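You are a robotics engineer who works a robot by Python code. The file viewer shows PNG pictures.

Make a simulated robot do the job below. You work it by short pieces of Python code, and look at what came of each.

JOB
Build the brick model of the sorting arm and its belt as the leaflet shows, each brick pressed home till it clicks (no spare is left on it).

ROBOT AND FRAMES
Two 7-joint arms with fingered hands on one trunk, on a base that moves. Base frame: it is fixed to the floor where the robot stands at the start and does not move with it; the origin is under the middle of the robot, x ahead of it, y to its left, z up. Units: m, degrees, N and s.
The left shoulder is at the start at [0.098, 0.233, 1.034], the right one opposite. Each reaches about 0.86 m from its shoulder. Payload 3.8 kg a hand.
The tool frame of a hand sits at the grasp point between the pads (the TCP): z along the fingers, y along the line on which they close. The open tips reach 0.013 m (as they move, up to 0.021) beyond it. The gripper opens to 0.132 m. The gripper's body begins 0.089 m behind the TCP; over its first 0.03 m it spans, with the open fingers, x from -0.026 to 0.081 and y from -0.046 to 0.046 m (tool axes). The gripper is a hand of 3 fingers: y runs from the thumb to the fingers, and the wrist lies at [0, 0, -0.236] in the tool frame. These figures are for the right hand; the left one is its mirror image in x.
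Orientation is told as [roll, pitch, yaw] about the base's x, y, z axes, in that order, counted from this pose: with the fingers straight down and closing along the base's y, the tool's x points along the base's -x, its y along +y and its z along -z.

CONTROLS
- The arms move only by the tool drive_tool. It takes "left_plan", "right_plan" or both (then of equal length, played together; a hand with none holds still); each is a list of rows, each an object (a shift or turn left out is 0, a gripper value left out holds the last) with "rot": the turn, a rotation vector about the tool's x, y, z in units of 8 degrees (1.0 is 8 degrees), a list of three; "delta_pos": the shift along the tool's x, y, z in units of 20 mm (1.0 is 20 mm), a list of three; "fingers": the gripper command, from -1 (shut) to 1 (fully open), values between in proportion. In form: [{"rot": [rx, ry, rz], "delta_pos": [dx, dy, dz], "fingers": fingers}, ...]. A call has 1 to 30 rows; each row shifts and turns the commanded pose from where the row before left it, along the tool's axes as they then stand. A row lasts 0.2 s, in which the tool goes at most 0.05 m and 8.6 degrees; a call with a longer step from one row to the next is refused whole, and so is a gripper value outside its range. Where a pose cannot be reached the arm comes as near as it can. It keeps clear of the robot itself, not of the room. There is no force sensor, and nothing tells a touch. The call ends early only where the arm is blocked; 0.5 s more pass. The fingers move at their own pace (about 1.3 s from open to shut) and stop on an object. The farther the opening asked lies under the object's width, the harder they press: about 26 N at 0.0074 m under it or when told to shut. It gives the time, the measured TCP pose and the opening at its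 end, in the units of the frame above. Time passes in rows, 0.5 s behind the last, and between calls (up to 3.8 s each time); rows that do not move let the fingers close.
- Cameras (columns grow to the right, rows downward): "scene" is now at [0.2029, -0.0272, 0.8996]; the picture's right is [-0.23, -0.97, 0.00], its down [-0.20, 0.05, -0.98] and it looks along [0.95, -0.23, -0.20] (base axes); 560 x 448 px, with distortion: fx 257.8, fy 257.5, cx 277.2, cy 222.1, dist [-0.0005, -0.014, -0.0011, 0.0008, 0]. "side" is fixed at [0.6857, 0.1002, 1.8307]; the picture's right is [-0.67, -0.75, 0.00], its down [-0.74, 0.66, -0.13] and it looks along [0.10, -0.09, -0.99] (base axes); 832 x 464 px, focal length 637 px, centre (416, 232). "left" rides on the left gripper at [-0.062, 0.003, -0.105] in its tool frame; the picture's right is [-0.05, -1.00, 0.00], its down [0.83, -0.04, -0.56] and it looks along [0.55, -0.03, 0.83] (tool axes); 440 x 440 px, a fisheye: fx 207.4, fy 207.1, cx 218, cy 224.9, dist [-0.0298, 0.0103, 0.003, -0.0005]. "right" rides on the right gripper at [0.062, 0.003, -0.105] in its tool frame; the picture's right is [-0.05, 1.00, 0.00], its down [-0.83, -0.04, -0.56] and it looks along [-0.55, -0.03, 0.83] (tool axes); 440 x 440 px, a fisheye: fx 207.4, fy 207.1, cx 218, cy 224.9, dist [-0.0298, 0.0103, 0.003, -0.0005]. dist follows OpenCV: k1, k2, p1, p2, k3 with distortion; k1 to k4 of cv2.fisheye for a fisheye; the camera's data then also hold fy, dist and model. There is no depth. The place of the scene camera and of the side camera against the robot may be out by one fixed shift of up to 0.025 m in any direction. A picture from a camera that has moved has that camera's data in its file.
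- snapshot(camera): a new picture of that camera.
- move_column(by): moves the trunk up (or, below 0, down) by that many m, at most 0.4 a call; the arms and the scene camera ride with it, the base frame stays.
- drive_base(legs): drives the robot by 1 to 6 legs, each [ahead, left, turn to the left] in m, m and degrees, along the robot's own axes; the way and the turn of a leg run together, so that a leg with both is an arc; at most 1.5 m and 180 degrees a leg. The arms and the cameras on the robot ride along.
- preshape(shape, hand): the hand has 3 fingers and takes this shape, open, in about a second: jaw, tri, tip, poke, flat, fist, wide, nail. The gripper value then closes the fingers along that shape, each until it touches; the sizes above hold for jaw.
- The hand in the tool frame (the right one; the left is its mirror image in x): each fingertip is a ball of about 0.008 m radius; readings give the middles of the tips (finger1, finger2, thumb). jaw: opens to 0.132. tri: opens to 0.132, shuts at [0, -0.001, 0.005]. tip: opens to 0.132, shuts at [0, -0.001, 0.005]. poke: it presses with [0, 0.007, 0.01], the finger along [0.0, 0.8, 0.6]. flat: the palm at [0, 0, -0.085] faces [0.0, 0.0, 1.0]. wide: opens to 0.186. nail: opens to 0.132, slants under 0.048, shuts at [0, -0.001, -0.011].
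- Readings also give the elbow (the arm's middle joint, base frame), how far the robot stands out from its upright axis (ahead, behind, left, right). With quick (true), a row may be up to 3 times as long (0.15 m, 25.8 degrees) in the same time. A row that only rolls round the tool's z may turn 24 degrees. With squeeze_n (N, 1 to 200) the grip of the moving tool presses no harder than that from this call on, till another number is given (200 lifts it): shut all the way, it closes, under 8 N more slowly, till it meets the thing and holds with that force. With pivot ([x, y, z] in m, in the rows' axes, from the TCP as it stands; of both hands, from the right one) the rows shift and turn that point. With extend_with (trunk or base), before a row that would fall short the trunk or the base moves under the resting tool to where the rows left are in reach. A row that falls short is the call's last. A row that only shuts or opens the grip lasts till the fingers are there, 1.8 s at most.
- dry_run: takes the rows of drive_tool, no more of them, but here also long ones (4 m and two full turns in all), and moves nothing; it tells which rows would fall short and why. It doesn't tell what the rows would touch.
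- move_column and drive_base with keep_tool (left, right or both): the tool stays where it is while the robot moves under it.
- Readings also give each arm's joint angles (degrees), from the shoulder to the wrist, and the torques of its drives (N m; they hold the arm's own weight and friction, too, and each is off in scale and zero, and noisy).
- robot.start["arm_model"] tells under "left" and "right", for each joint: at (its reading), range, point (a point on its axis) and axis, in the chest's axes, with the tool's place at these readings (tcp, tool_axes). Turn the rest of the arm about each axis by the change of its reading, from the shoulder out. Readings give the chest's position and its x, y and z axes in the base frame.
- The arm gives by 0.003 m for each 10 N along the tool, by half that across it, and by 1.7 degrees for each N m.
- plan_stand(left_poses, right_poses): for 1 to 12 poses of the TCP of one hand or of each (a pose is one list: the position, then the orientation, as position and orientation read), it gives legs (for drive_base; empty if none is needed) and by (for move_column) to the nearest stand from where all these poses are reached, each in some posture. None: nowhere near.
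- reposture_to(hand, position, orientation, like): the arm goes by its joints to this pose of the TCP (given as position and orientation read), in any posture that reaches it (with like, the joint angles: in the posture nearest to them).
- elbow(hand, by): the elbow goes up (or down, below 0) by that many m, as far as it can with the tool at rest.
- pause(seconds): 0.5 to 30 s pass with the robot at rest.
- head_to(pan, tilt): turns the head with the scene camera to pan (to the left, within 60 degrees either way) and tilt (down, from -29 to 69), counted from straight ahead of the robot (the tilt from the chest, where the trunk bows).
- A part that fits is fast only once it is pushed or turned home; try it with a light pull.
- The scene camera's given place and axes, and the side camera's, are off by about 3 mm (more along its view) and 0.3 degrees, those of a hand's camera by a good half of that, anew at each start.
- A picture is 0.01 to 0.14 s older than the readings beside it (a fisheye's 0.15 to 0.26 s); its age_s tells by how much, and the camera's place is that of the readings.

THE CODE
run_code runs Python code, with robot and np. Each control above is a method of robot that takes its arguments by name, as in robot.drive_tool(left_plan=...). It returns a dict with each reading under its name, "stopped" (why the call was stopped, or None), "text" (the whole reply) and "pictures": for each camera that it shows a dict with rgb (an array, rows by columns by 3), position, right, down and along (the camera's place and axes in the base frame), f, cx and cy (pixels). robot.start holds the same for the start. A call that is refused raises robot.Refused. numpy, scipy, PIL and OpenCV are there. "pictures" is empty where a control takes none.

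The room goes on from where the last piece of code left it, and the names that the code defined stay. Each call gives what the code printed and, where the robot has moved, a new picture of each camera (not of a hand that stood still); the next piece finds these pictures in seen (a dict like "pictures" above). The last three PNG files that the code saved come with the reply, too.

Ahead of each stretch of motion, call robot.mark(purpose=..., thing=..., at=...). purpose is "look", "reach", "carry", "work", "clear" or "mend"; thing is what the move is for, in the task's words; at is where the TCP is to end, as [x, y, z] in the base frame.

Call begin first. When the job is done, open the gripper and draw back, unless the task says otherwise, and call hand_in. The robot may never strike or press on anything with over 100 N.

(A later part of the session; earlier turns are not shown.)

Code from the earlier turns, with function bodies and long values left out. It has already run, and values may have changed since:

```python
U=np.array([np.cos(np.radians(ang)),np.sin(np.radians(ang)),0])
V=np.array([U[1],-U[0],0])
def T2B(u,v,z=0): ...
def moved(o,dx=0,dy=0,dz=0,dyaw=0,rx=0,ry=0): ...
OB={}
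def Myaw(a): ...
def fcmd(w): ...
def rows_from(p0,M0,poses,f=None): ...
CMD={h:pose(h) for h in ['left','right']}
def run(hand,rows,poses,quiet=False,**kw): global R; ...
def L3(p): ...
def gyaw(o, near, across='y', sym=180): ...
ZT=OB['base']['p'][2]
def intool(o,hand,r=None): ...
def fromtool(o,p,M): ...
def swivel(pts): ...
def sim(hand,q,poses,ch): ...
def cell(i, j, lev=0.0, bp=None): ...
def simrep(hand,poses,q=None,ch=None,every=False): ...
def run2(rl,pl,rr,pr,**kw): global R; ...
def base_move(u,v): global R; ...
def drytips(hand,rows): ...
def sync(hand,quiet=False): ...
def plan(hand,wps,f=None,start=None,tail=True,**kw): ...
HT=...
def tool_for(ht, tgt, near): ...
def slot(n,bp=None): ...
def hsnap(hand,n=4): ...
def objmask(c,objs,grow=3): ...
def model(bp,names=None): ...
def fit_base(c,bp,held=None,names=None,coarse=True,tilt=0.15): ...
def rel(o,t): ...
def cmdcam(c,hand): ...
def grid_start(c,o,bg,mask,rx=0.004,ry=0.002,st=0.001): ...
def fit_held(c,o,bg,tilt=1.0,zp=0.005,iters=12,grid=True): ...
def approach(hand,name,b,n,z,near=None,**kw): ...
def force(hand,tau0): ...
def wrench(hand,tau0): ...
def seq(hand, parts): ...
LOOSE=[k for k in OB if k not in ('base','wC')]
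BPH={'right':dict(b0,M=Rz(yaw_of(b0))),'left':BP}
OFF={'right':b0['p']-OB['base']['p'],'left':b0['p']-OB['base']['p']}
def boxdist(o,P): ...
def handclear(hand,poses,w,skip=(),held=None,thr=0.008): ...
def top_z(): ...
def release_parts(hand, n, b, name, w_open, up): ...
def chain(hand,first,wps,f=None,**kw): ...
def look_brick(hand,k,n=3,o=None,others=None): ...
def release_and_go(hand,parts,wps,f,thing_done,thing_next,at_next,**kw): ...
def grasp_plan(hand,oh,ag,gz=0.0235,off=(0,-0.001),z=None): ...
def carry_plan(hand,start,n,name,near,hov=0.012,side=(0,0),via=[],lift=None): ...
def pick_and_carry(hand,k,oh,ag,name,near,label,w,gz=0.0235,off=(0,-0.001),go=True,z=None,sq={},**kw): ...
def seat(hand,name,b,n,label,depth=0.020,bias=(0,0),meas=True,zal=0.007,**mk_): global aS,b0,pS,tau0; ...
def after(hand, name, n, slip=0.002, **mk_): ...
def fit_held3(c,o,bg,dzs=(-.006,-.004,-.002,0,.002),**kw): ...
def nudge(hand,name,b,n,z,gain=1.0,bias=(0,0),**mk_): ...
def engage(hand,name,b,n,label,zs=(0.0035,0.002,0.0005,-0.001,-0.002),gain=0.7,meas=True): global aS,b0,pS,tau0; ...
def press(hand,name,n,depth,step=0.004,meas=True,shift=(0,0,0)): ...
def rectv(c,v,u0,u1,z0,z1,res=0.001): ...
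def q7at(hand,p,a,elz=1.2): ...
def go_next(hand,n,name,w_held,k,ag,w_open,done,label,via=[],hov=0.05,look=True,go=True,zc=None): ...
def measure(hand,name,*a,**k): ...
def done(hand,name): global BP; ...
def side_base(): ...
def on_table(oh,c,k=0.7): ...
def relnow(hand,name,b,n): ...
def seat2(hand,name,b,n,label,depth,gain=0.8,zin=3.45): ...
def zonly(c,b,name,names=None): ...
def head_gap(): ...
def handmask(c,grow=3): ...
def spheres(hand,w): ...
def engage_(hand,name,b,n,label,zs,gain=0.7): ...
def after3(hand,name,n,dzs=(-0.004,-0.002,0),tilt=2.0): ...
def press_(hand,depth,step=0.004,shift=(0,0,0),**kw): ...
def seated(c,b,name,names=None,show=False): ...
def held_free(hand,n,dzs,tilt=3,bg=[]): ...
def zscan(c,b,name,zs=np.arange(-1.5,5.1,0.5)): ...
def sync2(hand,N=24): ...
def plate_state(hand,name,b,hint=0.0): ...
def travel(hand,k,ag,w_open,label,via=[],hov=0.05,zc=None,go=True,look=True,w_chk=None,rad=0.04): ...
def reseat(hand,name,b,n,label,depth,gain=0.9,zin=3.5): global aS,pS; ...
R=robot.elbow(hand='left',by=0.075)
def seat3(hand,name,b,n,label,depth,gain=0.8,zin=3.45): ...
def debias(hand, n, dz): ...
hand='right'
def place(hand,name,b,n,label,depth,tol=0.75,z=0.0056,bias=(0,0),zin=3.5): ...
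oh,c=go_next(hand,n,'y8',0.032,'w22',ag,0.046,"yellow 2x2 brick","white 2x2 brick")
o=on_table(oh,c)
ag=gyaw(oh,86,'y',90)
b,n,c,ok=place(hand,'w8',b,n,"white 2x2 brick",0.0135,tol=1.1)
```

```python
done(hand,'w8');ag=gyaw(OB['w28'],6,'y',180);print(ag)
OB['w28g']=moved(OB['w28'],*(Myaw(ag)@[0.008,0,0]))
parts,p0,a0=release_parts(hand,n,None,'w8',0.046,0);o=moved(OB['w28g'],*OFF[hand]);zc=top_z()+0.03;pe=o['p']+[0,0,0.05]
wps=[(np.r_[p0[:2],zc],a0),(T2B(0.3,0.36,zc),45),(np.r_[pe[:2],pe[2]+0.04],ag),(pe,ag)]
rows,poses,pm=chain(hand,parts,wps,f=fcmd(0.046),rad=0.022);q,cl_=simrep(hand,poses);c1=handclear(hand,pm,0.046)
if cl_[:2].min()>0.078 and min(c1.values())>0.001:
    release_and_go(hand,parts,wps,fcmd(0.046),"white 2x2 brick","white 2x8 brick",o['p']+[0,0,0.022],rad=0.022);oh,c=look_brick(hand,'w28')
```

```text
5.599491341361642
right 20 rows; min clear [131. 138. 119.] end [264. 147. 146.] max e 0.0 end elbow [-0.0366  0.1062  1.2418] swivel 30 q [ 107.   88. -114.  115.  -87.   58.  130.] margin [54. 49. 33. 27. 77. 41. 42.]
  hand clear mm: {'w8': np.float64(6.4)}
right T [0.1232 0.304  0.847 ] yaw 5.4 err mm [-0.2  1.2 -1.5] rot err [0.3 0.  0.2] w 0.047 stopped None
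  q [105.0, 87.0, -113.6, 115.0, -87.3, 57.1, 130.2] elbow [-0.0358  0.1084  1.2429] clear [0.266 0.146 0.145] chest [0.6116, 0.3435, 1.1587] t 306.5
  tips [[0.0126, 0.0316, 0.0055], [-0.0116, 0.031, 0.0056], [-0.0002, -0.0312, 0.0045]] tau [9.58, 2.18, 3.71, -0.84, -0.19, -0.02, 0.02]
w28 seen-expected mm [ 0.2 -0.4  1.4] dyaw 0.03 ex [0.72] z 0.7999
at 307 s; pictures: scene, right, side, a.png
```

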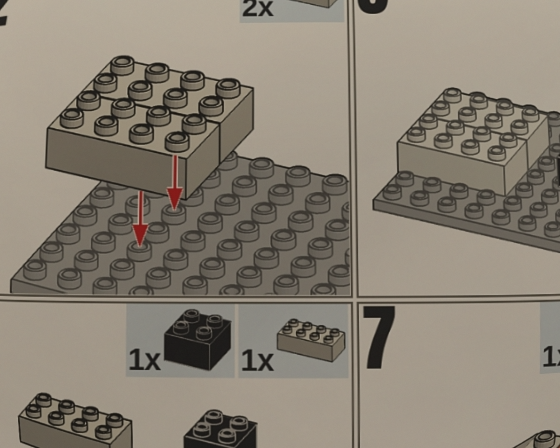

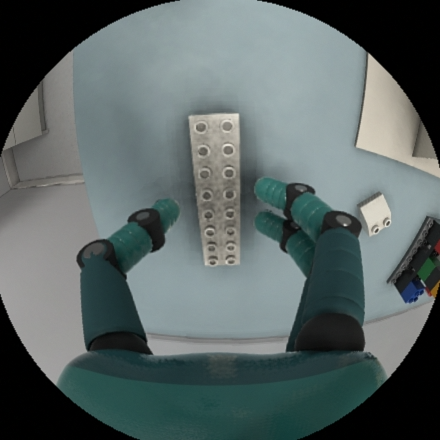

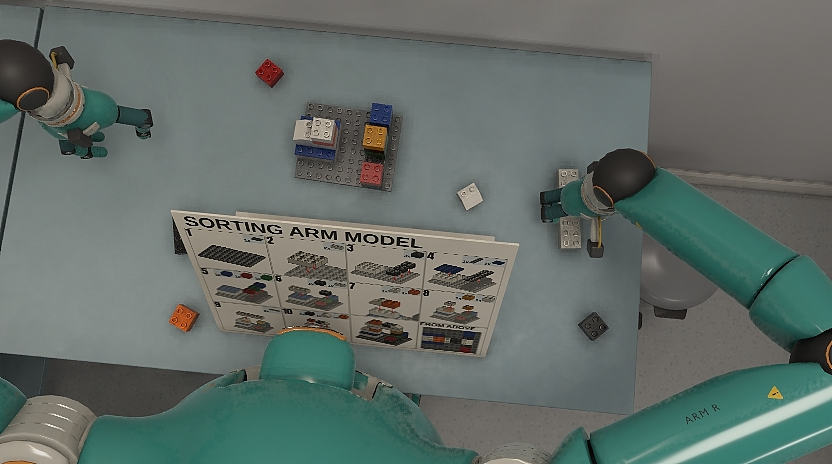

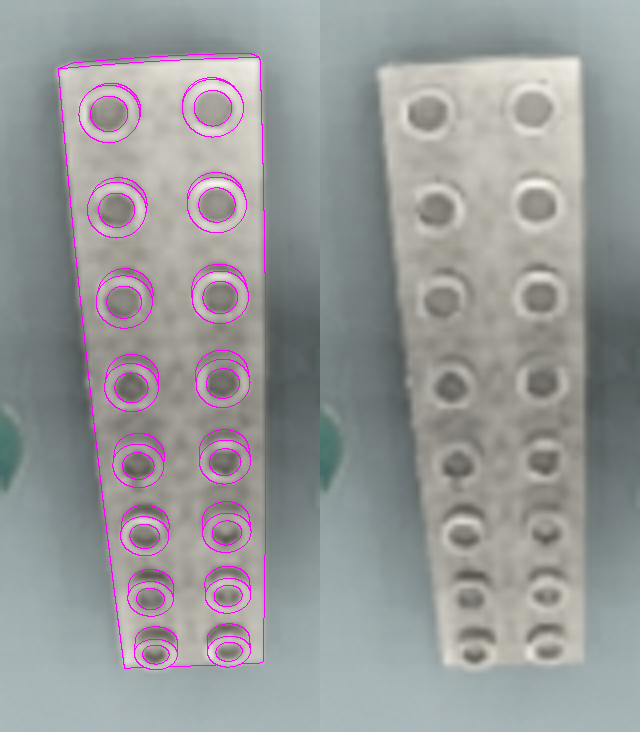

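```python
o=on_table(oh,c);ag=gyaw(oh,6,'y',180)
ok=pick_and_carry(hand,'w28',o,ag,'w9',87,"white 2x8 brick",0.032,gz=0.024,off=(-0.008,-0.0008),z=ZT,hov=0.009)
if ok: b,n,c=measure(hand,'w9',BPH[hand],tilt=2.0)
```

```text
hand clear mm: {}
right 23 rows; min clear [158. 146. 113.] end [158. 167. 167.] max e 0.0 end elbow [0.217  0.2649 1.2395] swivel 23 q [114.  34. -96.  85. -74.  72.  75.] margin [53. 54. 33. 27. 75. 41. 41.]
  hand clear mm: {'y8': np.float64(5.0), 'w8': np.float64(5.0)}
width 0.0288
right T [0.4781 0.384  0.9186] yaw 86.6 err mm [-0.1 -1.1 -1.8] rot err [-0.   -0.2  -0.08] w 0.0279 stopped None
  q [115.4, 35.1, -94.1, 86.6, -75.3, 73.6, 75.7] elbow [0.2102 0.2709 1.2306] clear [0.149 0.164 0.167] chest [0.6139, 0.3398, 1.1503] t 312.6
  tips [[0.0119, 0.0208, 0.0052], [-0.0122, 0.021, 0.0043], [0.0001, -0.0225, 0.003]] tau [16.68, 5.24, 4.94, -0.85, -0.22, -0.03, 0.13]
base-BP mm [ 0.  -0.7 -1.9] yaw 0.11 tilt [0.19 0.41] ex 0.45
held in tool mm [-8.15 -1.82 22.93] tilt [1.27 1.64] sd [0.04 0.04 0.04 0.03 0.1  0.04] ex 0.71
held vs slot (mm, yaw, lean) [ 0.13  0.79 11.23] 0.46 [ 1.67 -1.46]
at 313 s; pictures: scene, right, side, a.png
```

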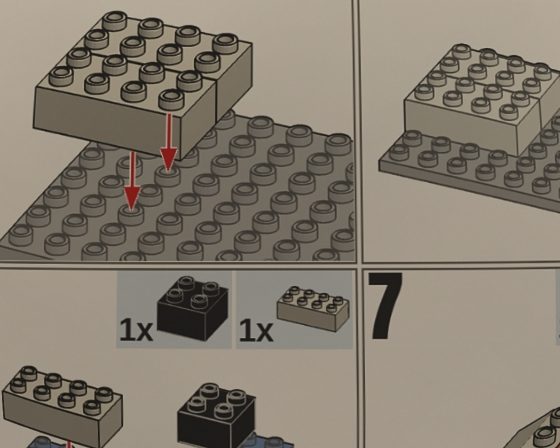

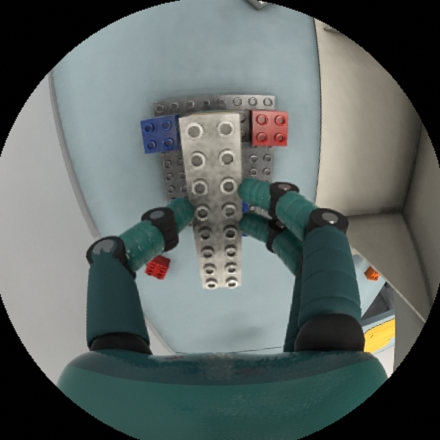

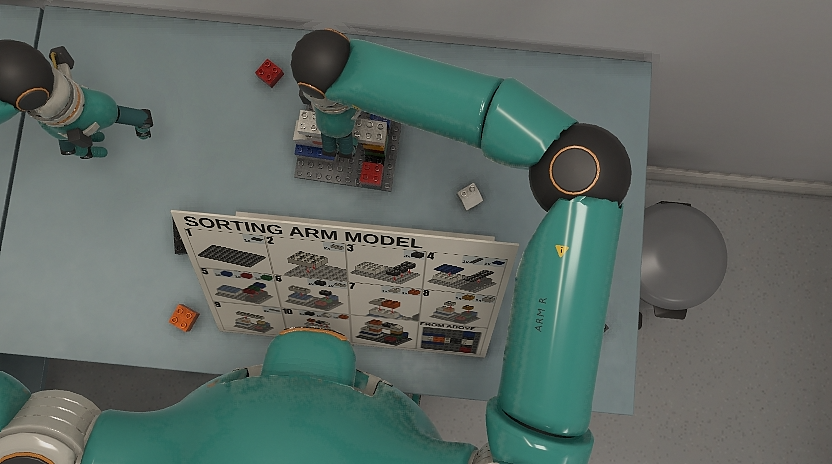

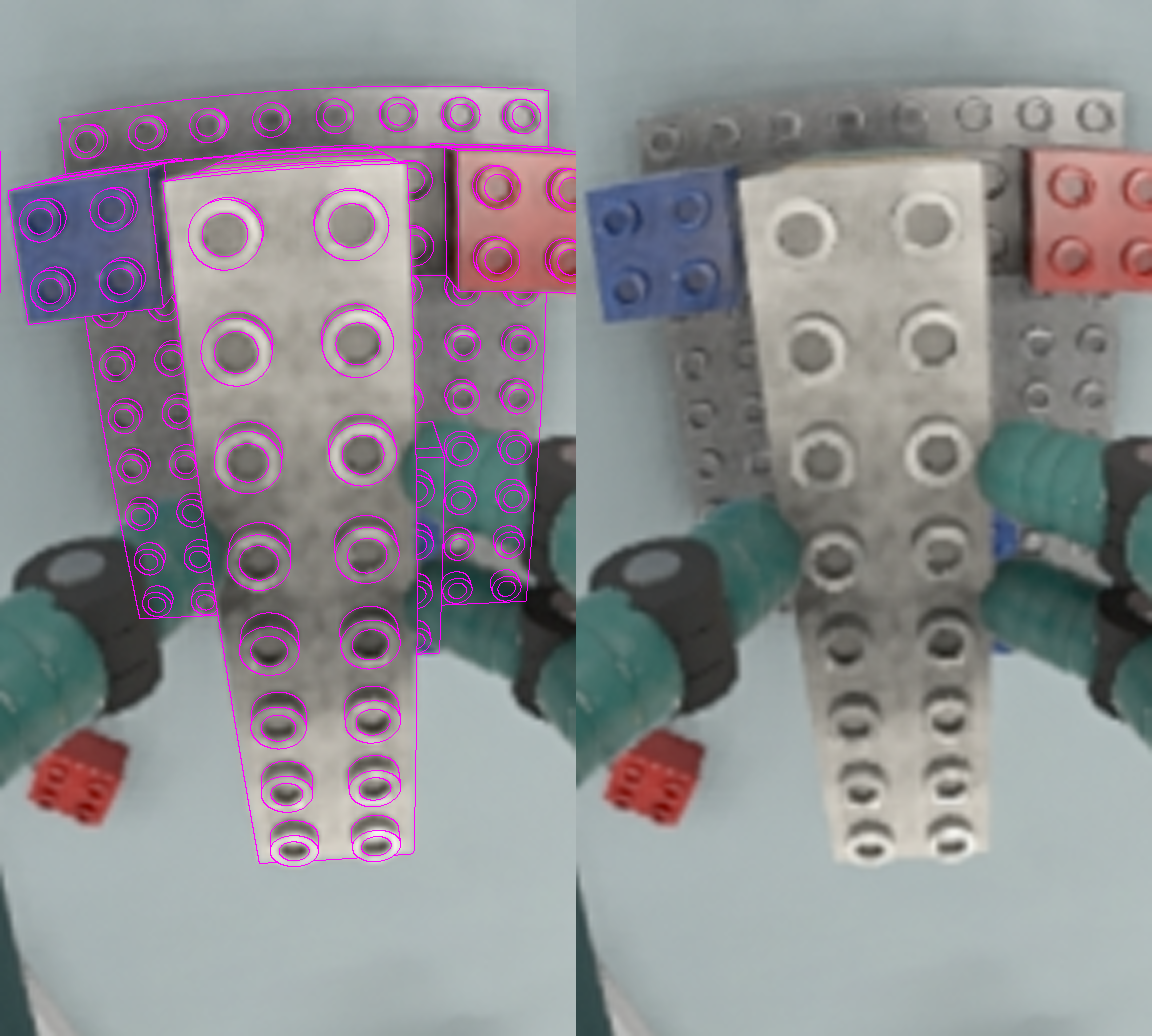

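```python
b,n,c=nudge(hand,'w9',b,n,0.007,tilt=2.0)
```

```text
step [-0.1  -0.83 -4.23] 4 rows
base-BP mm [ 0.5 -0.2  0.3] yaw 0.18 tilt [0.3 0.3] ex 0.47
held in tool mm [-7.76 -1.71 22.83] tilt [0.28 1.4 ] sd [0.04 0.04 0.04 0.02 0.09 0.04] ex 0.73
held vs slot (mm, yaw, lean) [ 1.14 -0.23  4.92] -0.14 [ 0.69 -1.36]
at 314 s; pictures: scene, right, side, a.png
```

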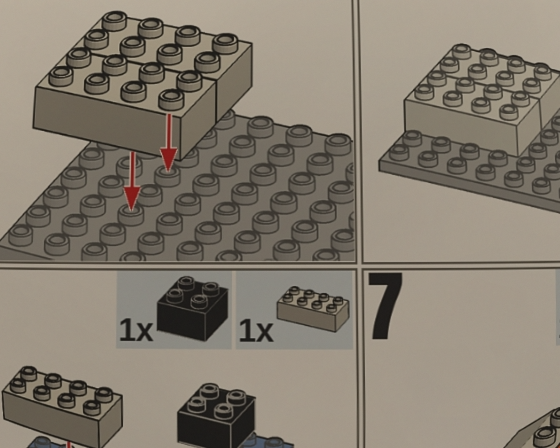

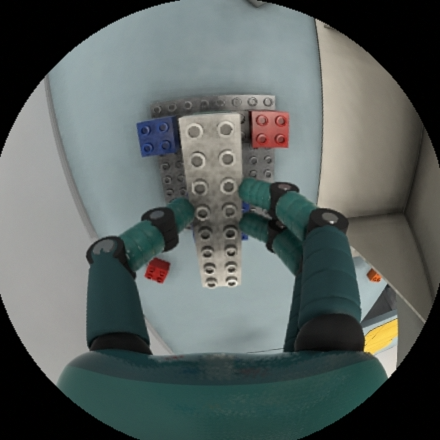

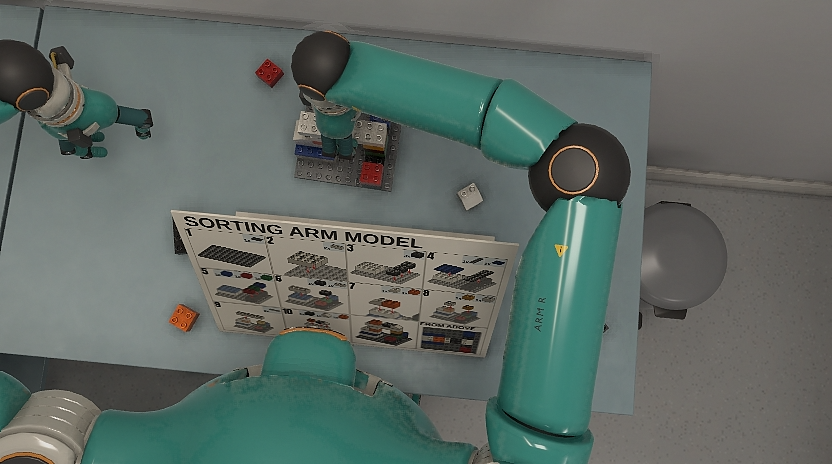

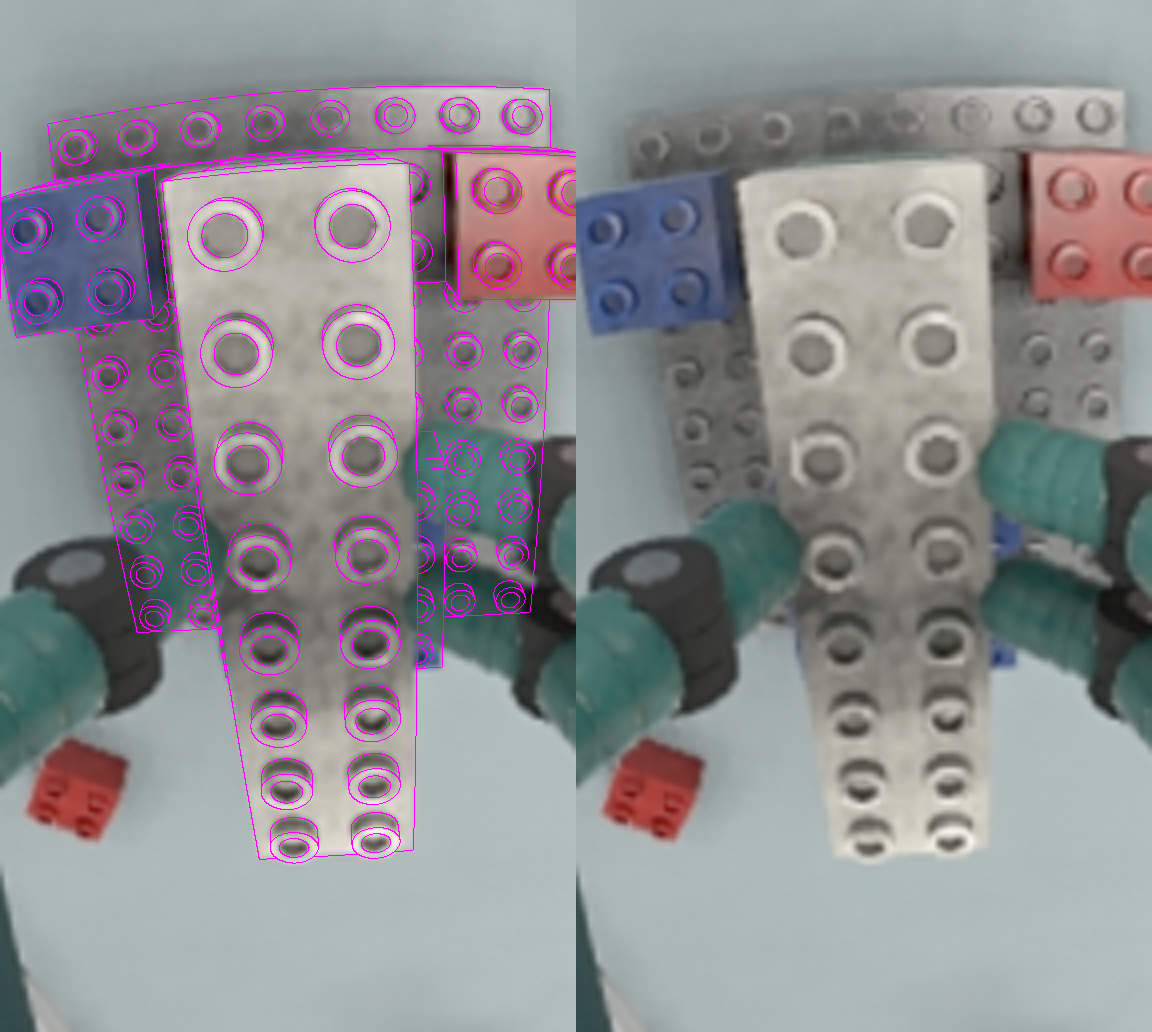

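```python
b,n,c=engage(hand,'w9',b,n,"white 2x8 brick",zs=(0.0058,0.005,0.0036,0.002,0.0005,-0.0005),gain=0.9)
print(seated(c,b,'w9'),zscan(c,b,'w9'))
```

```text
6 rows F(tool) [ 1.2  1.2 -8.2] M [0.15 0.1  0.02] read-cmd [ 0.5 -0.9  2.9]
base-BP mm [ 0.4 -0.4 -3.7] yaw 0.19 tilt [0.33 0.31] ex 0.48
held in tool mm [-7.83 -1.81 22.74] tilt [0.27 1.3 ] sd [0.04 0.04 0.04 0.03 0.1  0.04] ex 0.72
held vs slot (mm, yaw, lean) [-0.12 -0.06  3.62] 0.14 [ 0.71 -1.27]
arm gave mm [-0.1 -0.2 -4. ]
z 0.65 corners [ 2.35 -1.97 -1.05  3.27] ex 0.19 (3.53, 0.51)
at 315 s; pictures: scene, side, a.png
```

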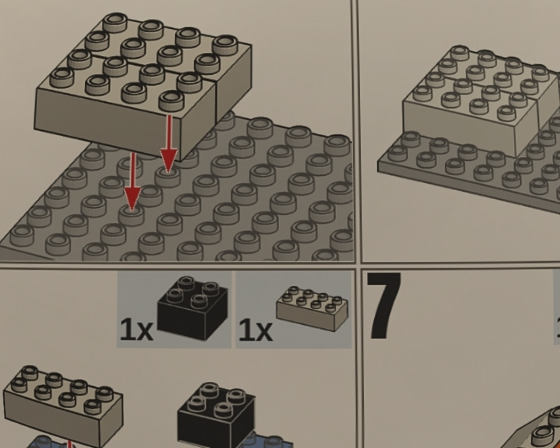

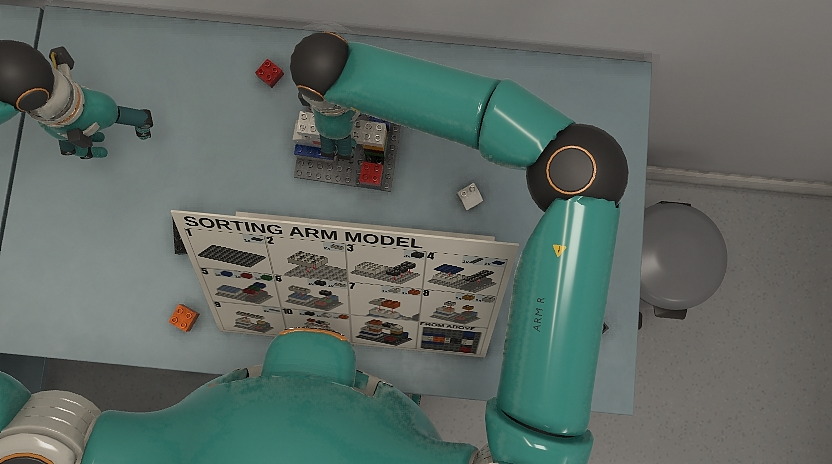

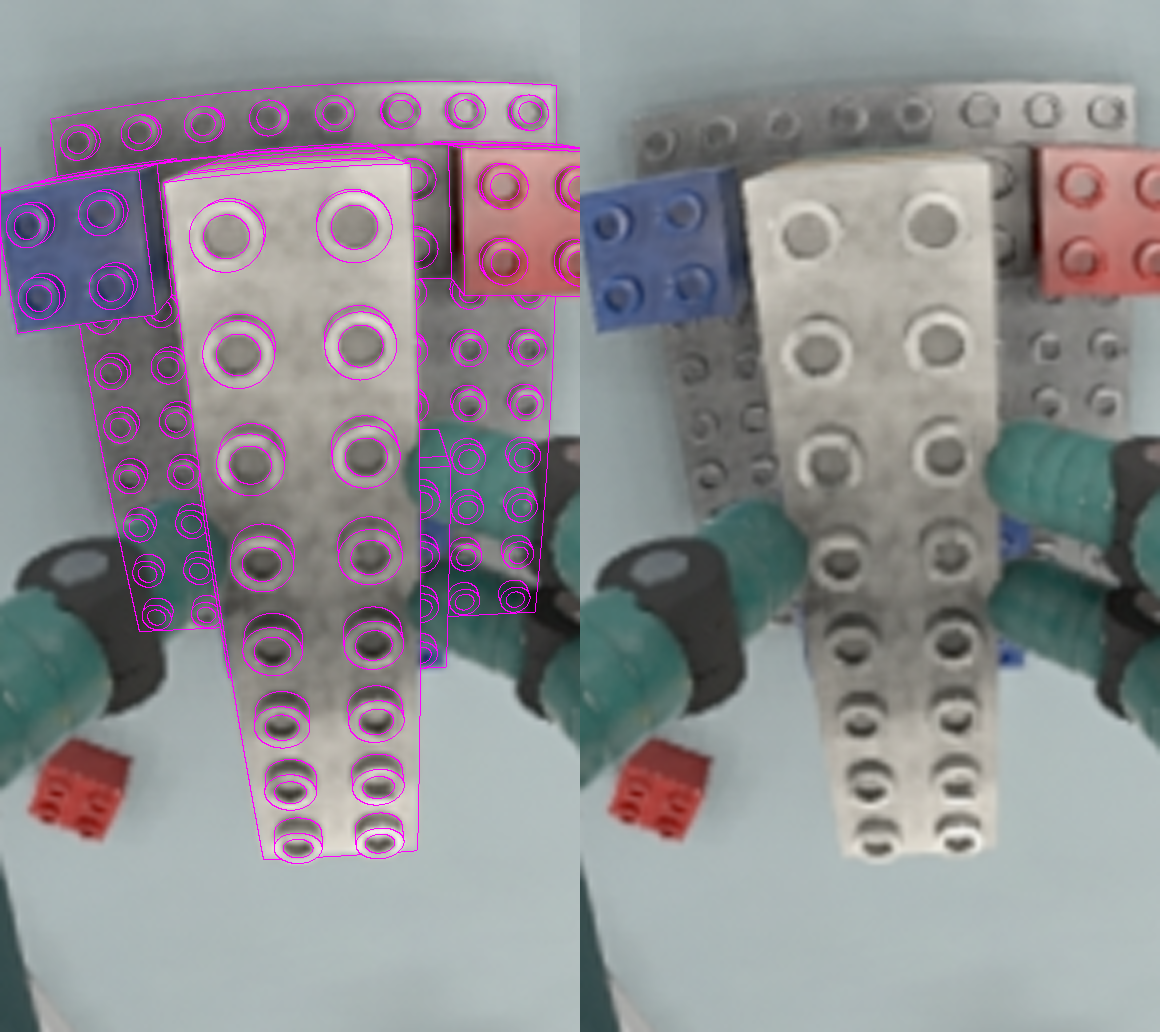

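```python
b,n,c=press(hand,'w9',n,0.019);print(seated(c,b,'w9'),zscan(c,b,'w9'))
```

```text
6 rows F(tool) [  5.1  -0.  -31.6] M [-0.05 -0.08  0.05] read-cmd [ 1.1  1.5 15.7] w 0.0316
base-BP mm [ -0.5  -0.4 -16.3] yaw 0.31 tilt [0.7  0.15] ex 0.48
held in tool mm [-7.4  -1.74 20.42] tilt [-0.23 -0.09] sd [0.04 0.03 0.04 0.02 0.09 0.04] ex 0.73
held vs slot (mm, yaw, lean) [-0.12 -0.07 -0.  ] 0.08 [ 0.4  -0.24]
arm gave mm [ -1.   -0.2 -16.6]
z 0.12 corners [ 0.33 -0.29 -0.09  0.53] ex 0.72 (-0.04, 0.68)
at 316 s; pictures: scene, right, side, a.png
```

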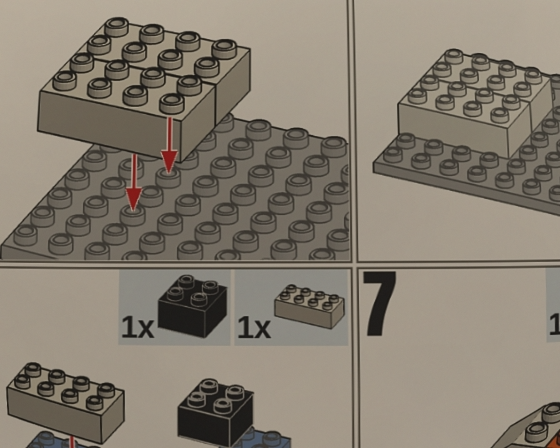

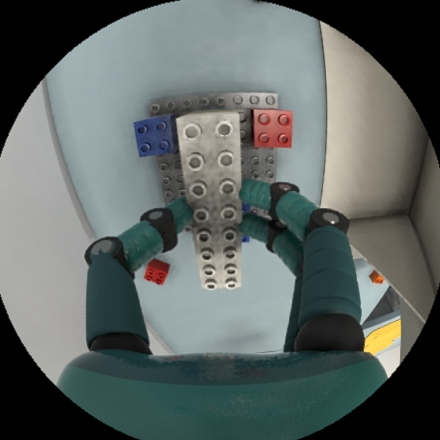

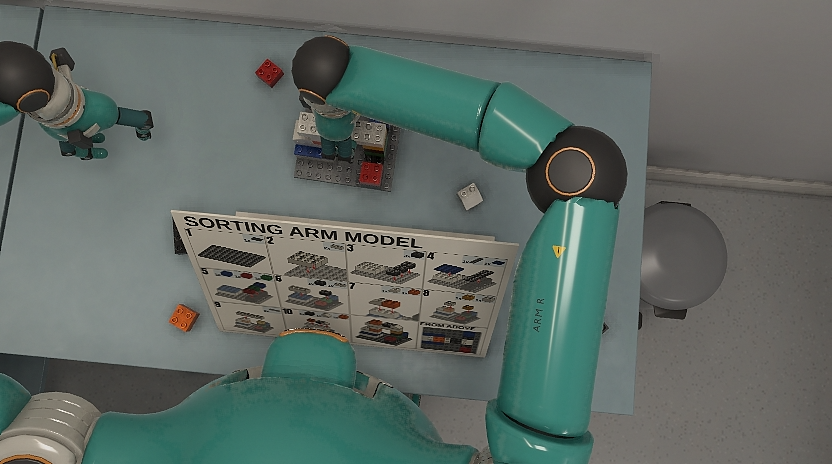

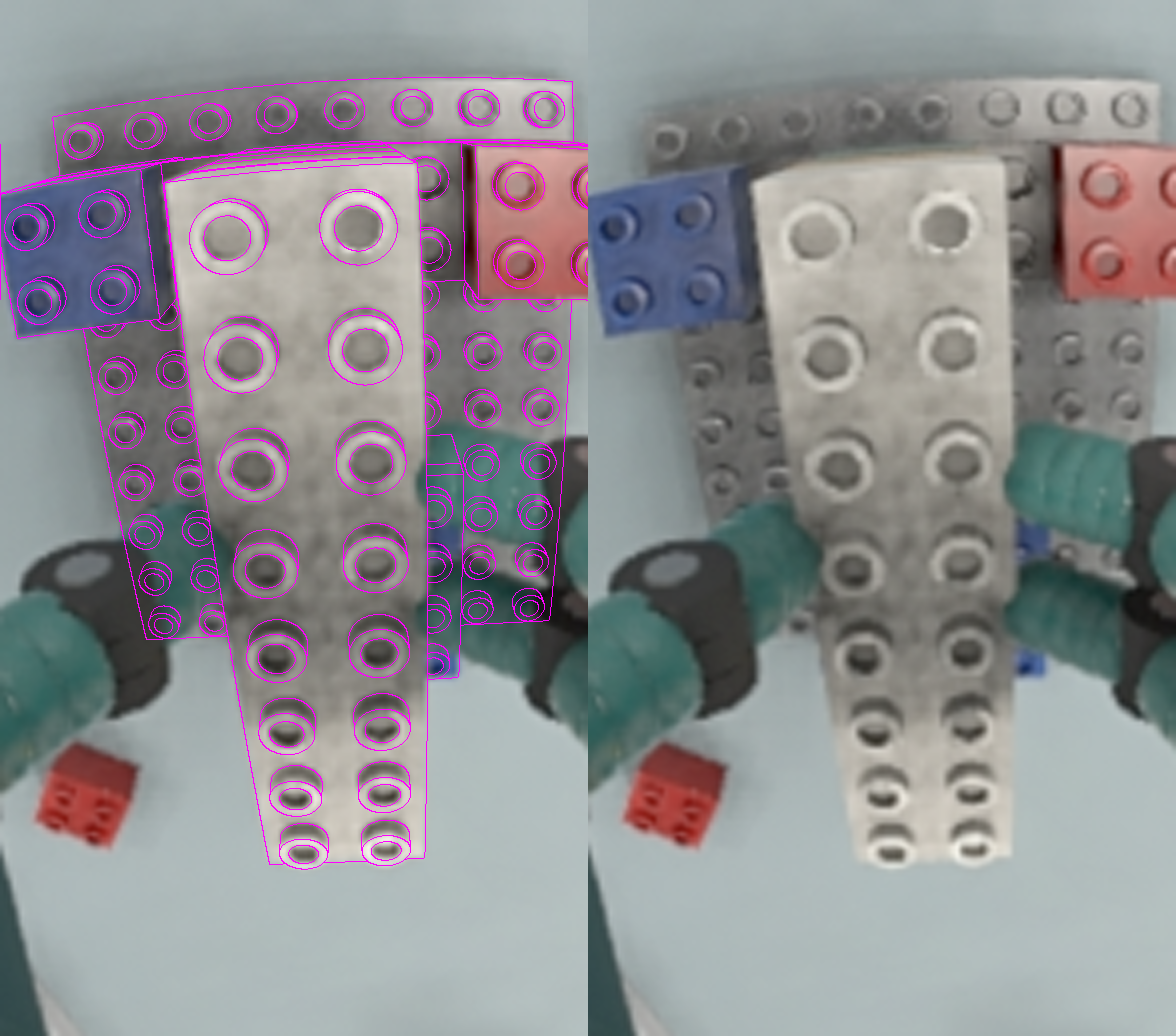

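```python
done(hand,'w9')
o=OB['slB'];print('low dir (T)',np.round([o['M'][:,0]@U,o['M'][:,0]@V],2),'slot x dir (T)',np.round([slot('s10')['M'][:,0]@U,slot('s10')['M'][:,0]@V],2))
for near in (36,216):
    ag=gyaw(o,near,'y',180);M=Myaw(ag);n_=dict(o,p=np.array([0,0,0.0165]),M=M.T@o['M']);p,a=tool_for(n_,slot('s10',BPH[hand]),120)
    print('ag',round(ag,1),'place yaw',round(a,1),'slope x in tool',np.round(n_['M'][:,0],2))
def long_rows(hand,wps):
    p0,M0=CMD[hand];return rows_from(p0,M0,[(p,Myaw(a)) for p,a in wps])
o=OB['k5'];a5=gyaw(o,44,'y',90);p0=CMD['right'][0]
print(robot.dry_run(right_plan=long_rows('right',[(p0+[0,0,0.06],87),(T2B(0.12,0.33,0.93),60),(o['p']+[0,0,0.07],a5),(o['p']+[0,0,0.022],a5)]))['text'][:900])
o=OB['orB'];aB=gyaw(o,-23,'y',90)
print(robot.dry_run(left_plan=long_rows('left',[(T2B(0.77,0.15,0.92),aB),(o['p']+[0,0,0.07],aB),(o['p']+[0,0,0.022],aB)]))['text'][:1200])
```

```text
low dir (T) [-0.59 -0.81] slot x dir (T) [-1.   -0.06]
ag 36.1 place yaw 86.7 slope x in tool [1. 0. 0.]
ag 216.1 place yaw 266.7 slope x in tool [-1. -0.  0.]
every row is in reach
right fingertips at the last pose, as now bent (base frame): [[0.462, -0.074, 0.816], [0.486, -0.075, 0.817], [0.472, -0.116, 0.818]]
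left hand would fall short: row 1, 2, 3 (row 1: joint 4 at its end (1 is at the shoulder); short by 0.038 m and 9.0 degrees; no clear posture reaches the last pose from here; it does with the base -0.1 m ahead and 0.0 to the left; it does with the tool turned by [6.0, 14.0, 0.0] degrees about the base axes; with extend_with the robot looks for a place from which the rows are in reach)
left fingertips at the last pose, as now bent (base frame): [[0.947, 0.378, 0.817], [0.939, 0.401, 0.816], [0.883, 0.368, 0.818]]
at 316 s; pictures: scene, side
```

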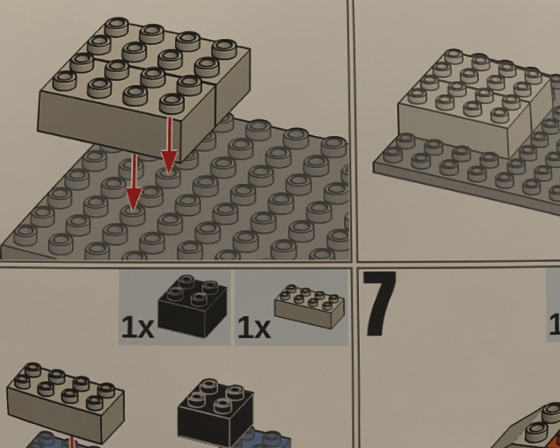

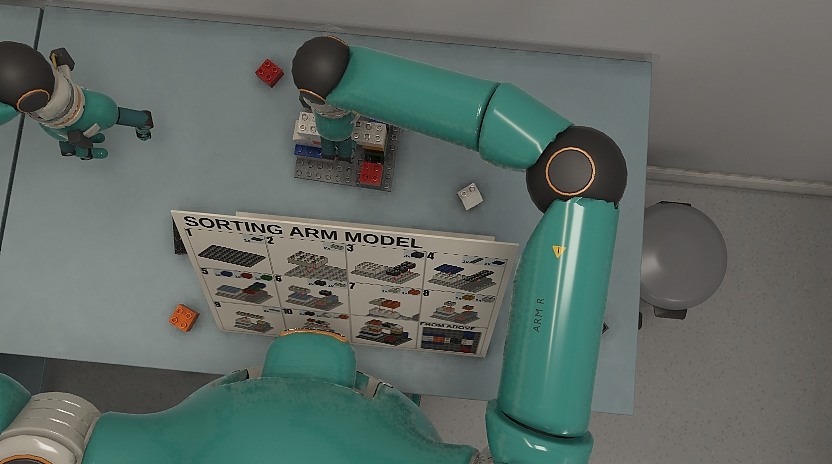

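```python
ag=gyaw(OB['slB'],36,'y',180)
oh,c=go_next(hand,n,'w9',0.032,'slB',ag,0.044,"white 2x8 brick","white slope brick",hov=0.047)
if oh is not None:
    b1,s1,e1=fit_base(c,BPH[hand]);print(np.round((b1['p']-BPH[hand]['p'])*1000,1),b1['p'][2],e1)
```

```text
right 17 rows; min clear [142.  89. 102.] end [209.  89. 102.] max e 0.0 end elbow [0.0475 0.2063 1.2278] swivel 27 q [ 108.   65. -107.  116.  -89.   61.  125.] margin [53. 56. 40. 26. 75. 40. 47.]
  hand clear mm: {'w9': np.float64(5.3)}
right T [0.285  0.3175 0.8448] yaw 36.1 err mm [ 0.7  1.6 -0.7] rot err [-0.2  -0.1  -0.03] w 0.0451 stopped None
  q [109.0, 65.0, -108.2, 116.4, -88.6, 59.2, 125.0] elbow [0.0502 0.2047 1.2294] clear [0.21  0.089 0.101] chest [0.6137, 0.3405, 1.1528] t 320.8
  tips [[0.0115, 0.0298, 0.0053], [-0.0115, 0.03, 0.0045], [-0.0004, -0.0307, 0.0037]] tau [12.7, 3.4, 3.8, 0.05, -0.21, 0.02, 0.14]
slB seen-expected mm [ 1.1 -2.1  0.2] dyaw 0.04 ex [0.79] z 0.7987
[ 0.8 -0.9 -0.5] 0.7983147717743714 0.77
at 321 s; pictures: scene, right, side, a.png
```

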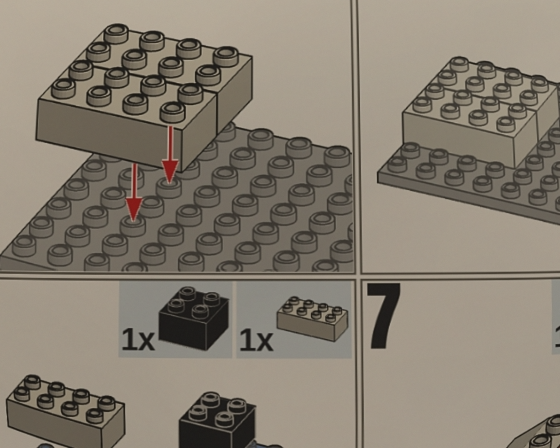

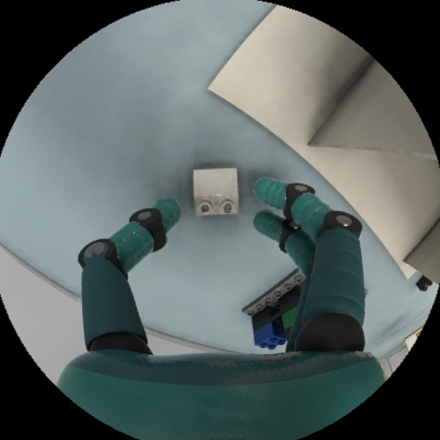

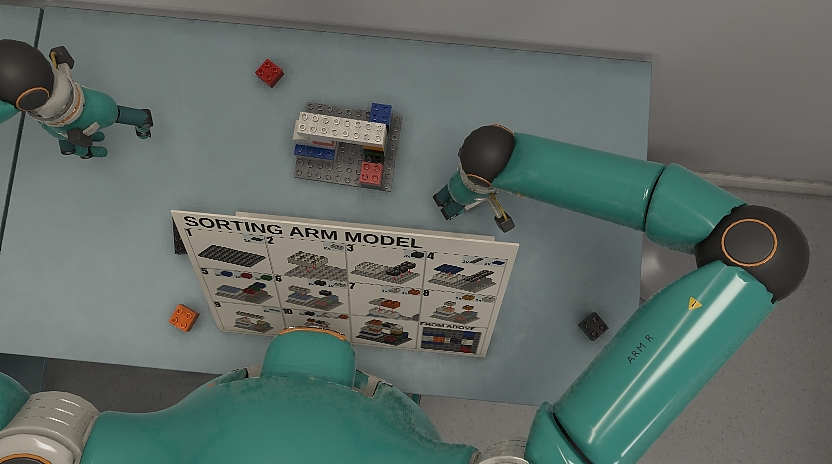

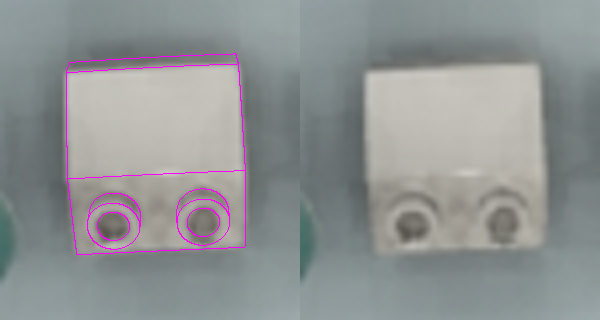

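```python
def pick_and_carry(hand,k,oh,ag,name,near,label,w,gz=0.0235,off=(0,-0.001),go=True,z=None,sq={},clmin=0.08,**kw):
    r1,p1,g,n=grasp_plan(hand,oh,ag,gz,off,z);r2,p2,p,a=carry_plan(hand,p1[-1],n,name,near,**kw)
    c1=handclear(hand,p1,w+0.016,skip=[k]);q,cl_=simrep(hand,p1+p2);c2=handclear(hand,p2,w-0.004,skip=[k],held=n)
    if not go or cl_[:2].min()<clmin or min(c1.values())<0 or min(c2.values())<0.0005 or len(r2)>30: print('NOT RUN',len(r2));return False
    robot.mark(purpose="reach",thing=label,at=L3(g));run(hand,r1,p1,quiet=True,**sq);print('width',R[hand+'_width'])
    if R['stopped'] or not (w-0.010<R[hand+'_width']<w+0.003): print('GRASP DOUBTFUL');return False
    HT[hand]=n;LOOSE.remove(k)
    robot.mark(purpose="carry",thing=label,at=L3(p));run(hand,r2,p2);return not R['stopped']
o=on_table(oh,c,0.5);ag=gyaw(oh,36,'y',180)
ok=pick_and_carry(hand,'slB',o,ag,'s10',87,"white slope brick",0.032,gz=0.0166,off=(0.0022,-0.0008),z=ZT,hov=0.008,clmin=0.07)
if ok: b,n,c=measure(hand,'s10',BPH[hand],tilt=2.0)
```

```text
hand clear mm: {'leaf': np.float64(23.4)}
right 20 rows; min clear [167.  83. 103.] end [167. 173. 165.] max e 0.0 end elbow [0.1795 0.2608 1.2471] swivel 23 q [116.  41. -96.  92. -74.  73.  74.] margin [49. 64. 38. 26. 72. 40. 46.]
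  hand clear mm: {'w9': np.float64(4.0)}
width 0.0286
right T [0.4422 0.3811 0.9322] yaw 86.4 err mm [0.3 0.9 0.7] rot err [-0.1  0.1  0.3] w 0.0283 stopped None
  q [116.2, 41.3, -94.8, 91.8, -74.6, 73.8, 74.7] elbow [0.1792 0.261  1.2449] clear [0.164 0.171 0.165] chest [0.6146, 0.3407, 1.1506] t 326.7
  tips [[0.0117, 0.0231, 0.0045], [-0.0124, 0.0239, 0.0052], [0.0, -0.0202, 0.0029]] tau [16.77, 4.85, 4.38, -1.07, -0.1, 0.07, 0.1]
base-BP mm [ 0.8 -0.6 -0.5] yaw 0.27 tilt [-0.25  0.05] ex 0.78
held in tool mm [ 2.75  0.76 15.29] tilt [0.89 1.82] sd [0.08 0.08 0.12 0.2  0.3  0.22] ex 0.71
held vs slot (mm, yaw, lean) [ 0.48 -2.36  9.24] -0.22 [ 0.72 -1.63]
at 327 s; pictures: scene, right, side, a.png
```

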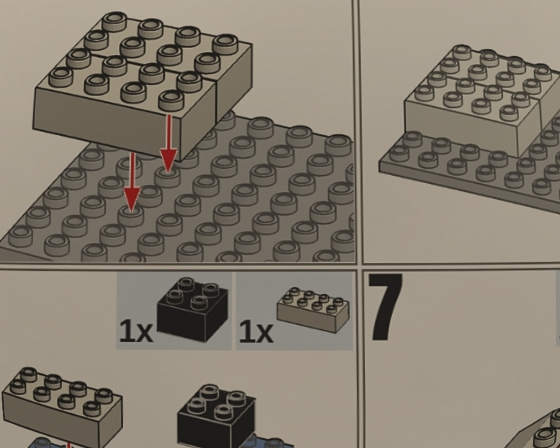

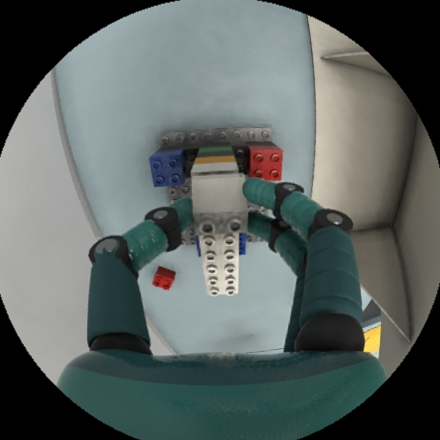

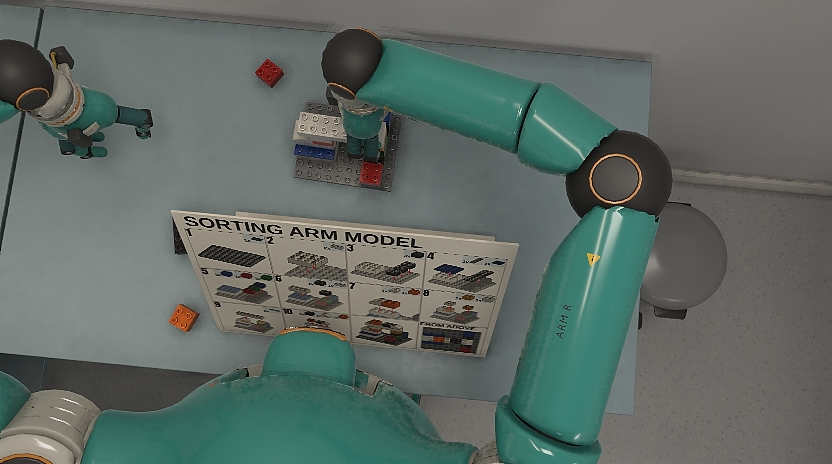

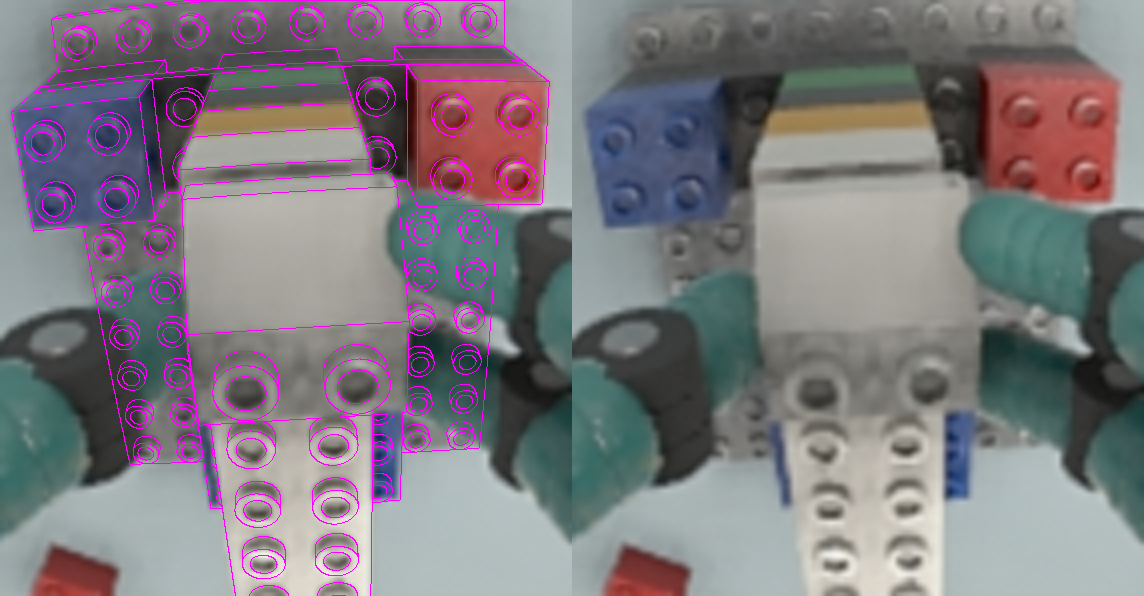

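```python
print('w9',zscan(c,b,'w9'),seated(c,b,'w9'))
b,n,c,ok=place(hand,'s10',b,n,"white slope brick",0.0135,tol=1.1,z=0.0058)
```

```text
w9 (0.12, 0.48) z 0.10 corners [-0.14  0.28  0.34 -0.08] ex 0.48
step [-0.5   2.37 -3.44] 4 rows
base-BP mm [ 1.9 -1.  -0.9] yaw -0.06 tilt [-0.21  0.19] ex 0.78
held in tool mm [ 2.57  0.81 15.79] tilt [0.62 0.87] sd [0.06 0.07 0.11 0.15 0.2  0.2 ] ex 0.78
held vs slot (mm, yaw, lean) [ 0.59 -0.55  5.59] 0.63 [ 0.58 -0.59]
6 rows F(tool) [ 1.   0.5 -6.1] M [-0.06  0.05 -0.05] read-cmd [0.1 1.8 3.3]
base-BP mm [ 1.5 -1.4 -3.7] yaw -0.22 tilt [-0.14  0.16] ex 0.77
held in tool mm [ 2.8   0.86 14.87] tilt [0.69 0.35] sd [0.06 0.06 0.11 0.16 0.21 0.19] ex 0.79
held vs slot (mm, yaw, lean) [-0.12 -0.26  3.25] 0.68 [ 0.68 -0.14]
arm gave mm [-0.3 -0.4 -2.9]
5 rows F(tool) [  2.5   2.  -22.2] M [ 0.23 -0.06 -0.05] read-cmd [ 0.2  0.7 11.9] w 0.0294
base-BP mm [  1.3  -1.3 -12.7] yaw -0.21 tilt [-0.06  0.08] ex 0.78
held in tool mm [ 2.74  0.71 14.44] tilt [-0.26 -0.64] sd [0.06 0.05 0.08 0.14 0.18 0.17] ex 0.7
held vs slot (mm, yaw, lean) [-0.28 -0.11 -0.41] 0.58 [-0.25  0.74]
arm gave mm [ -0.6  -0.3 -11.8]
ok True (0.18, 0.72)
at 330 s; pictures: scene, right, side, a.png
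```

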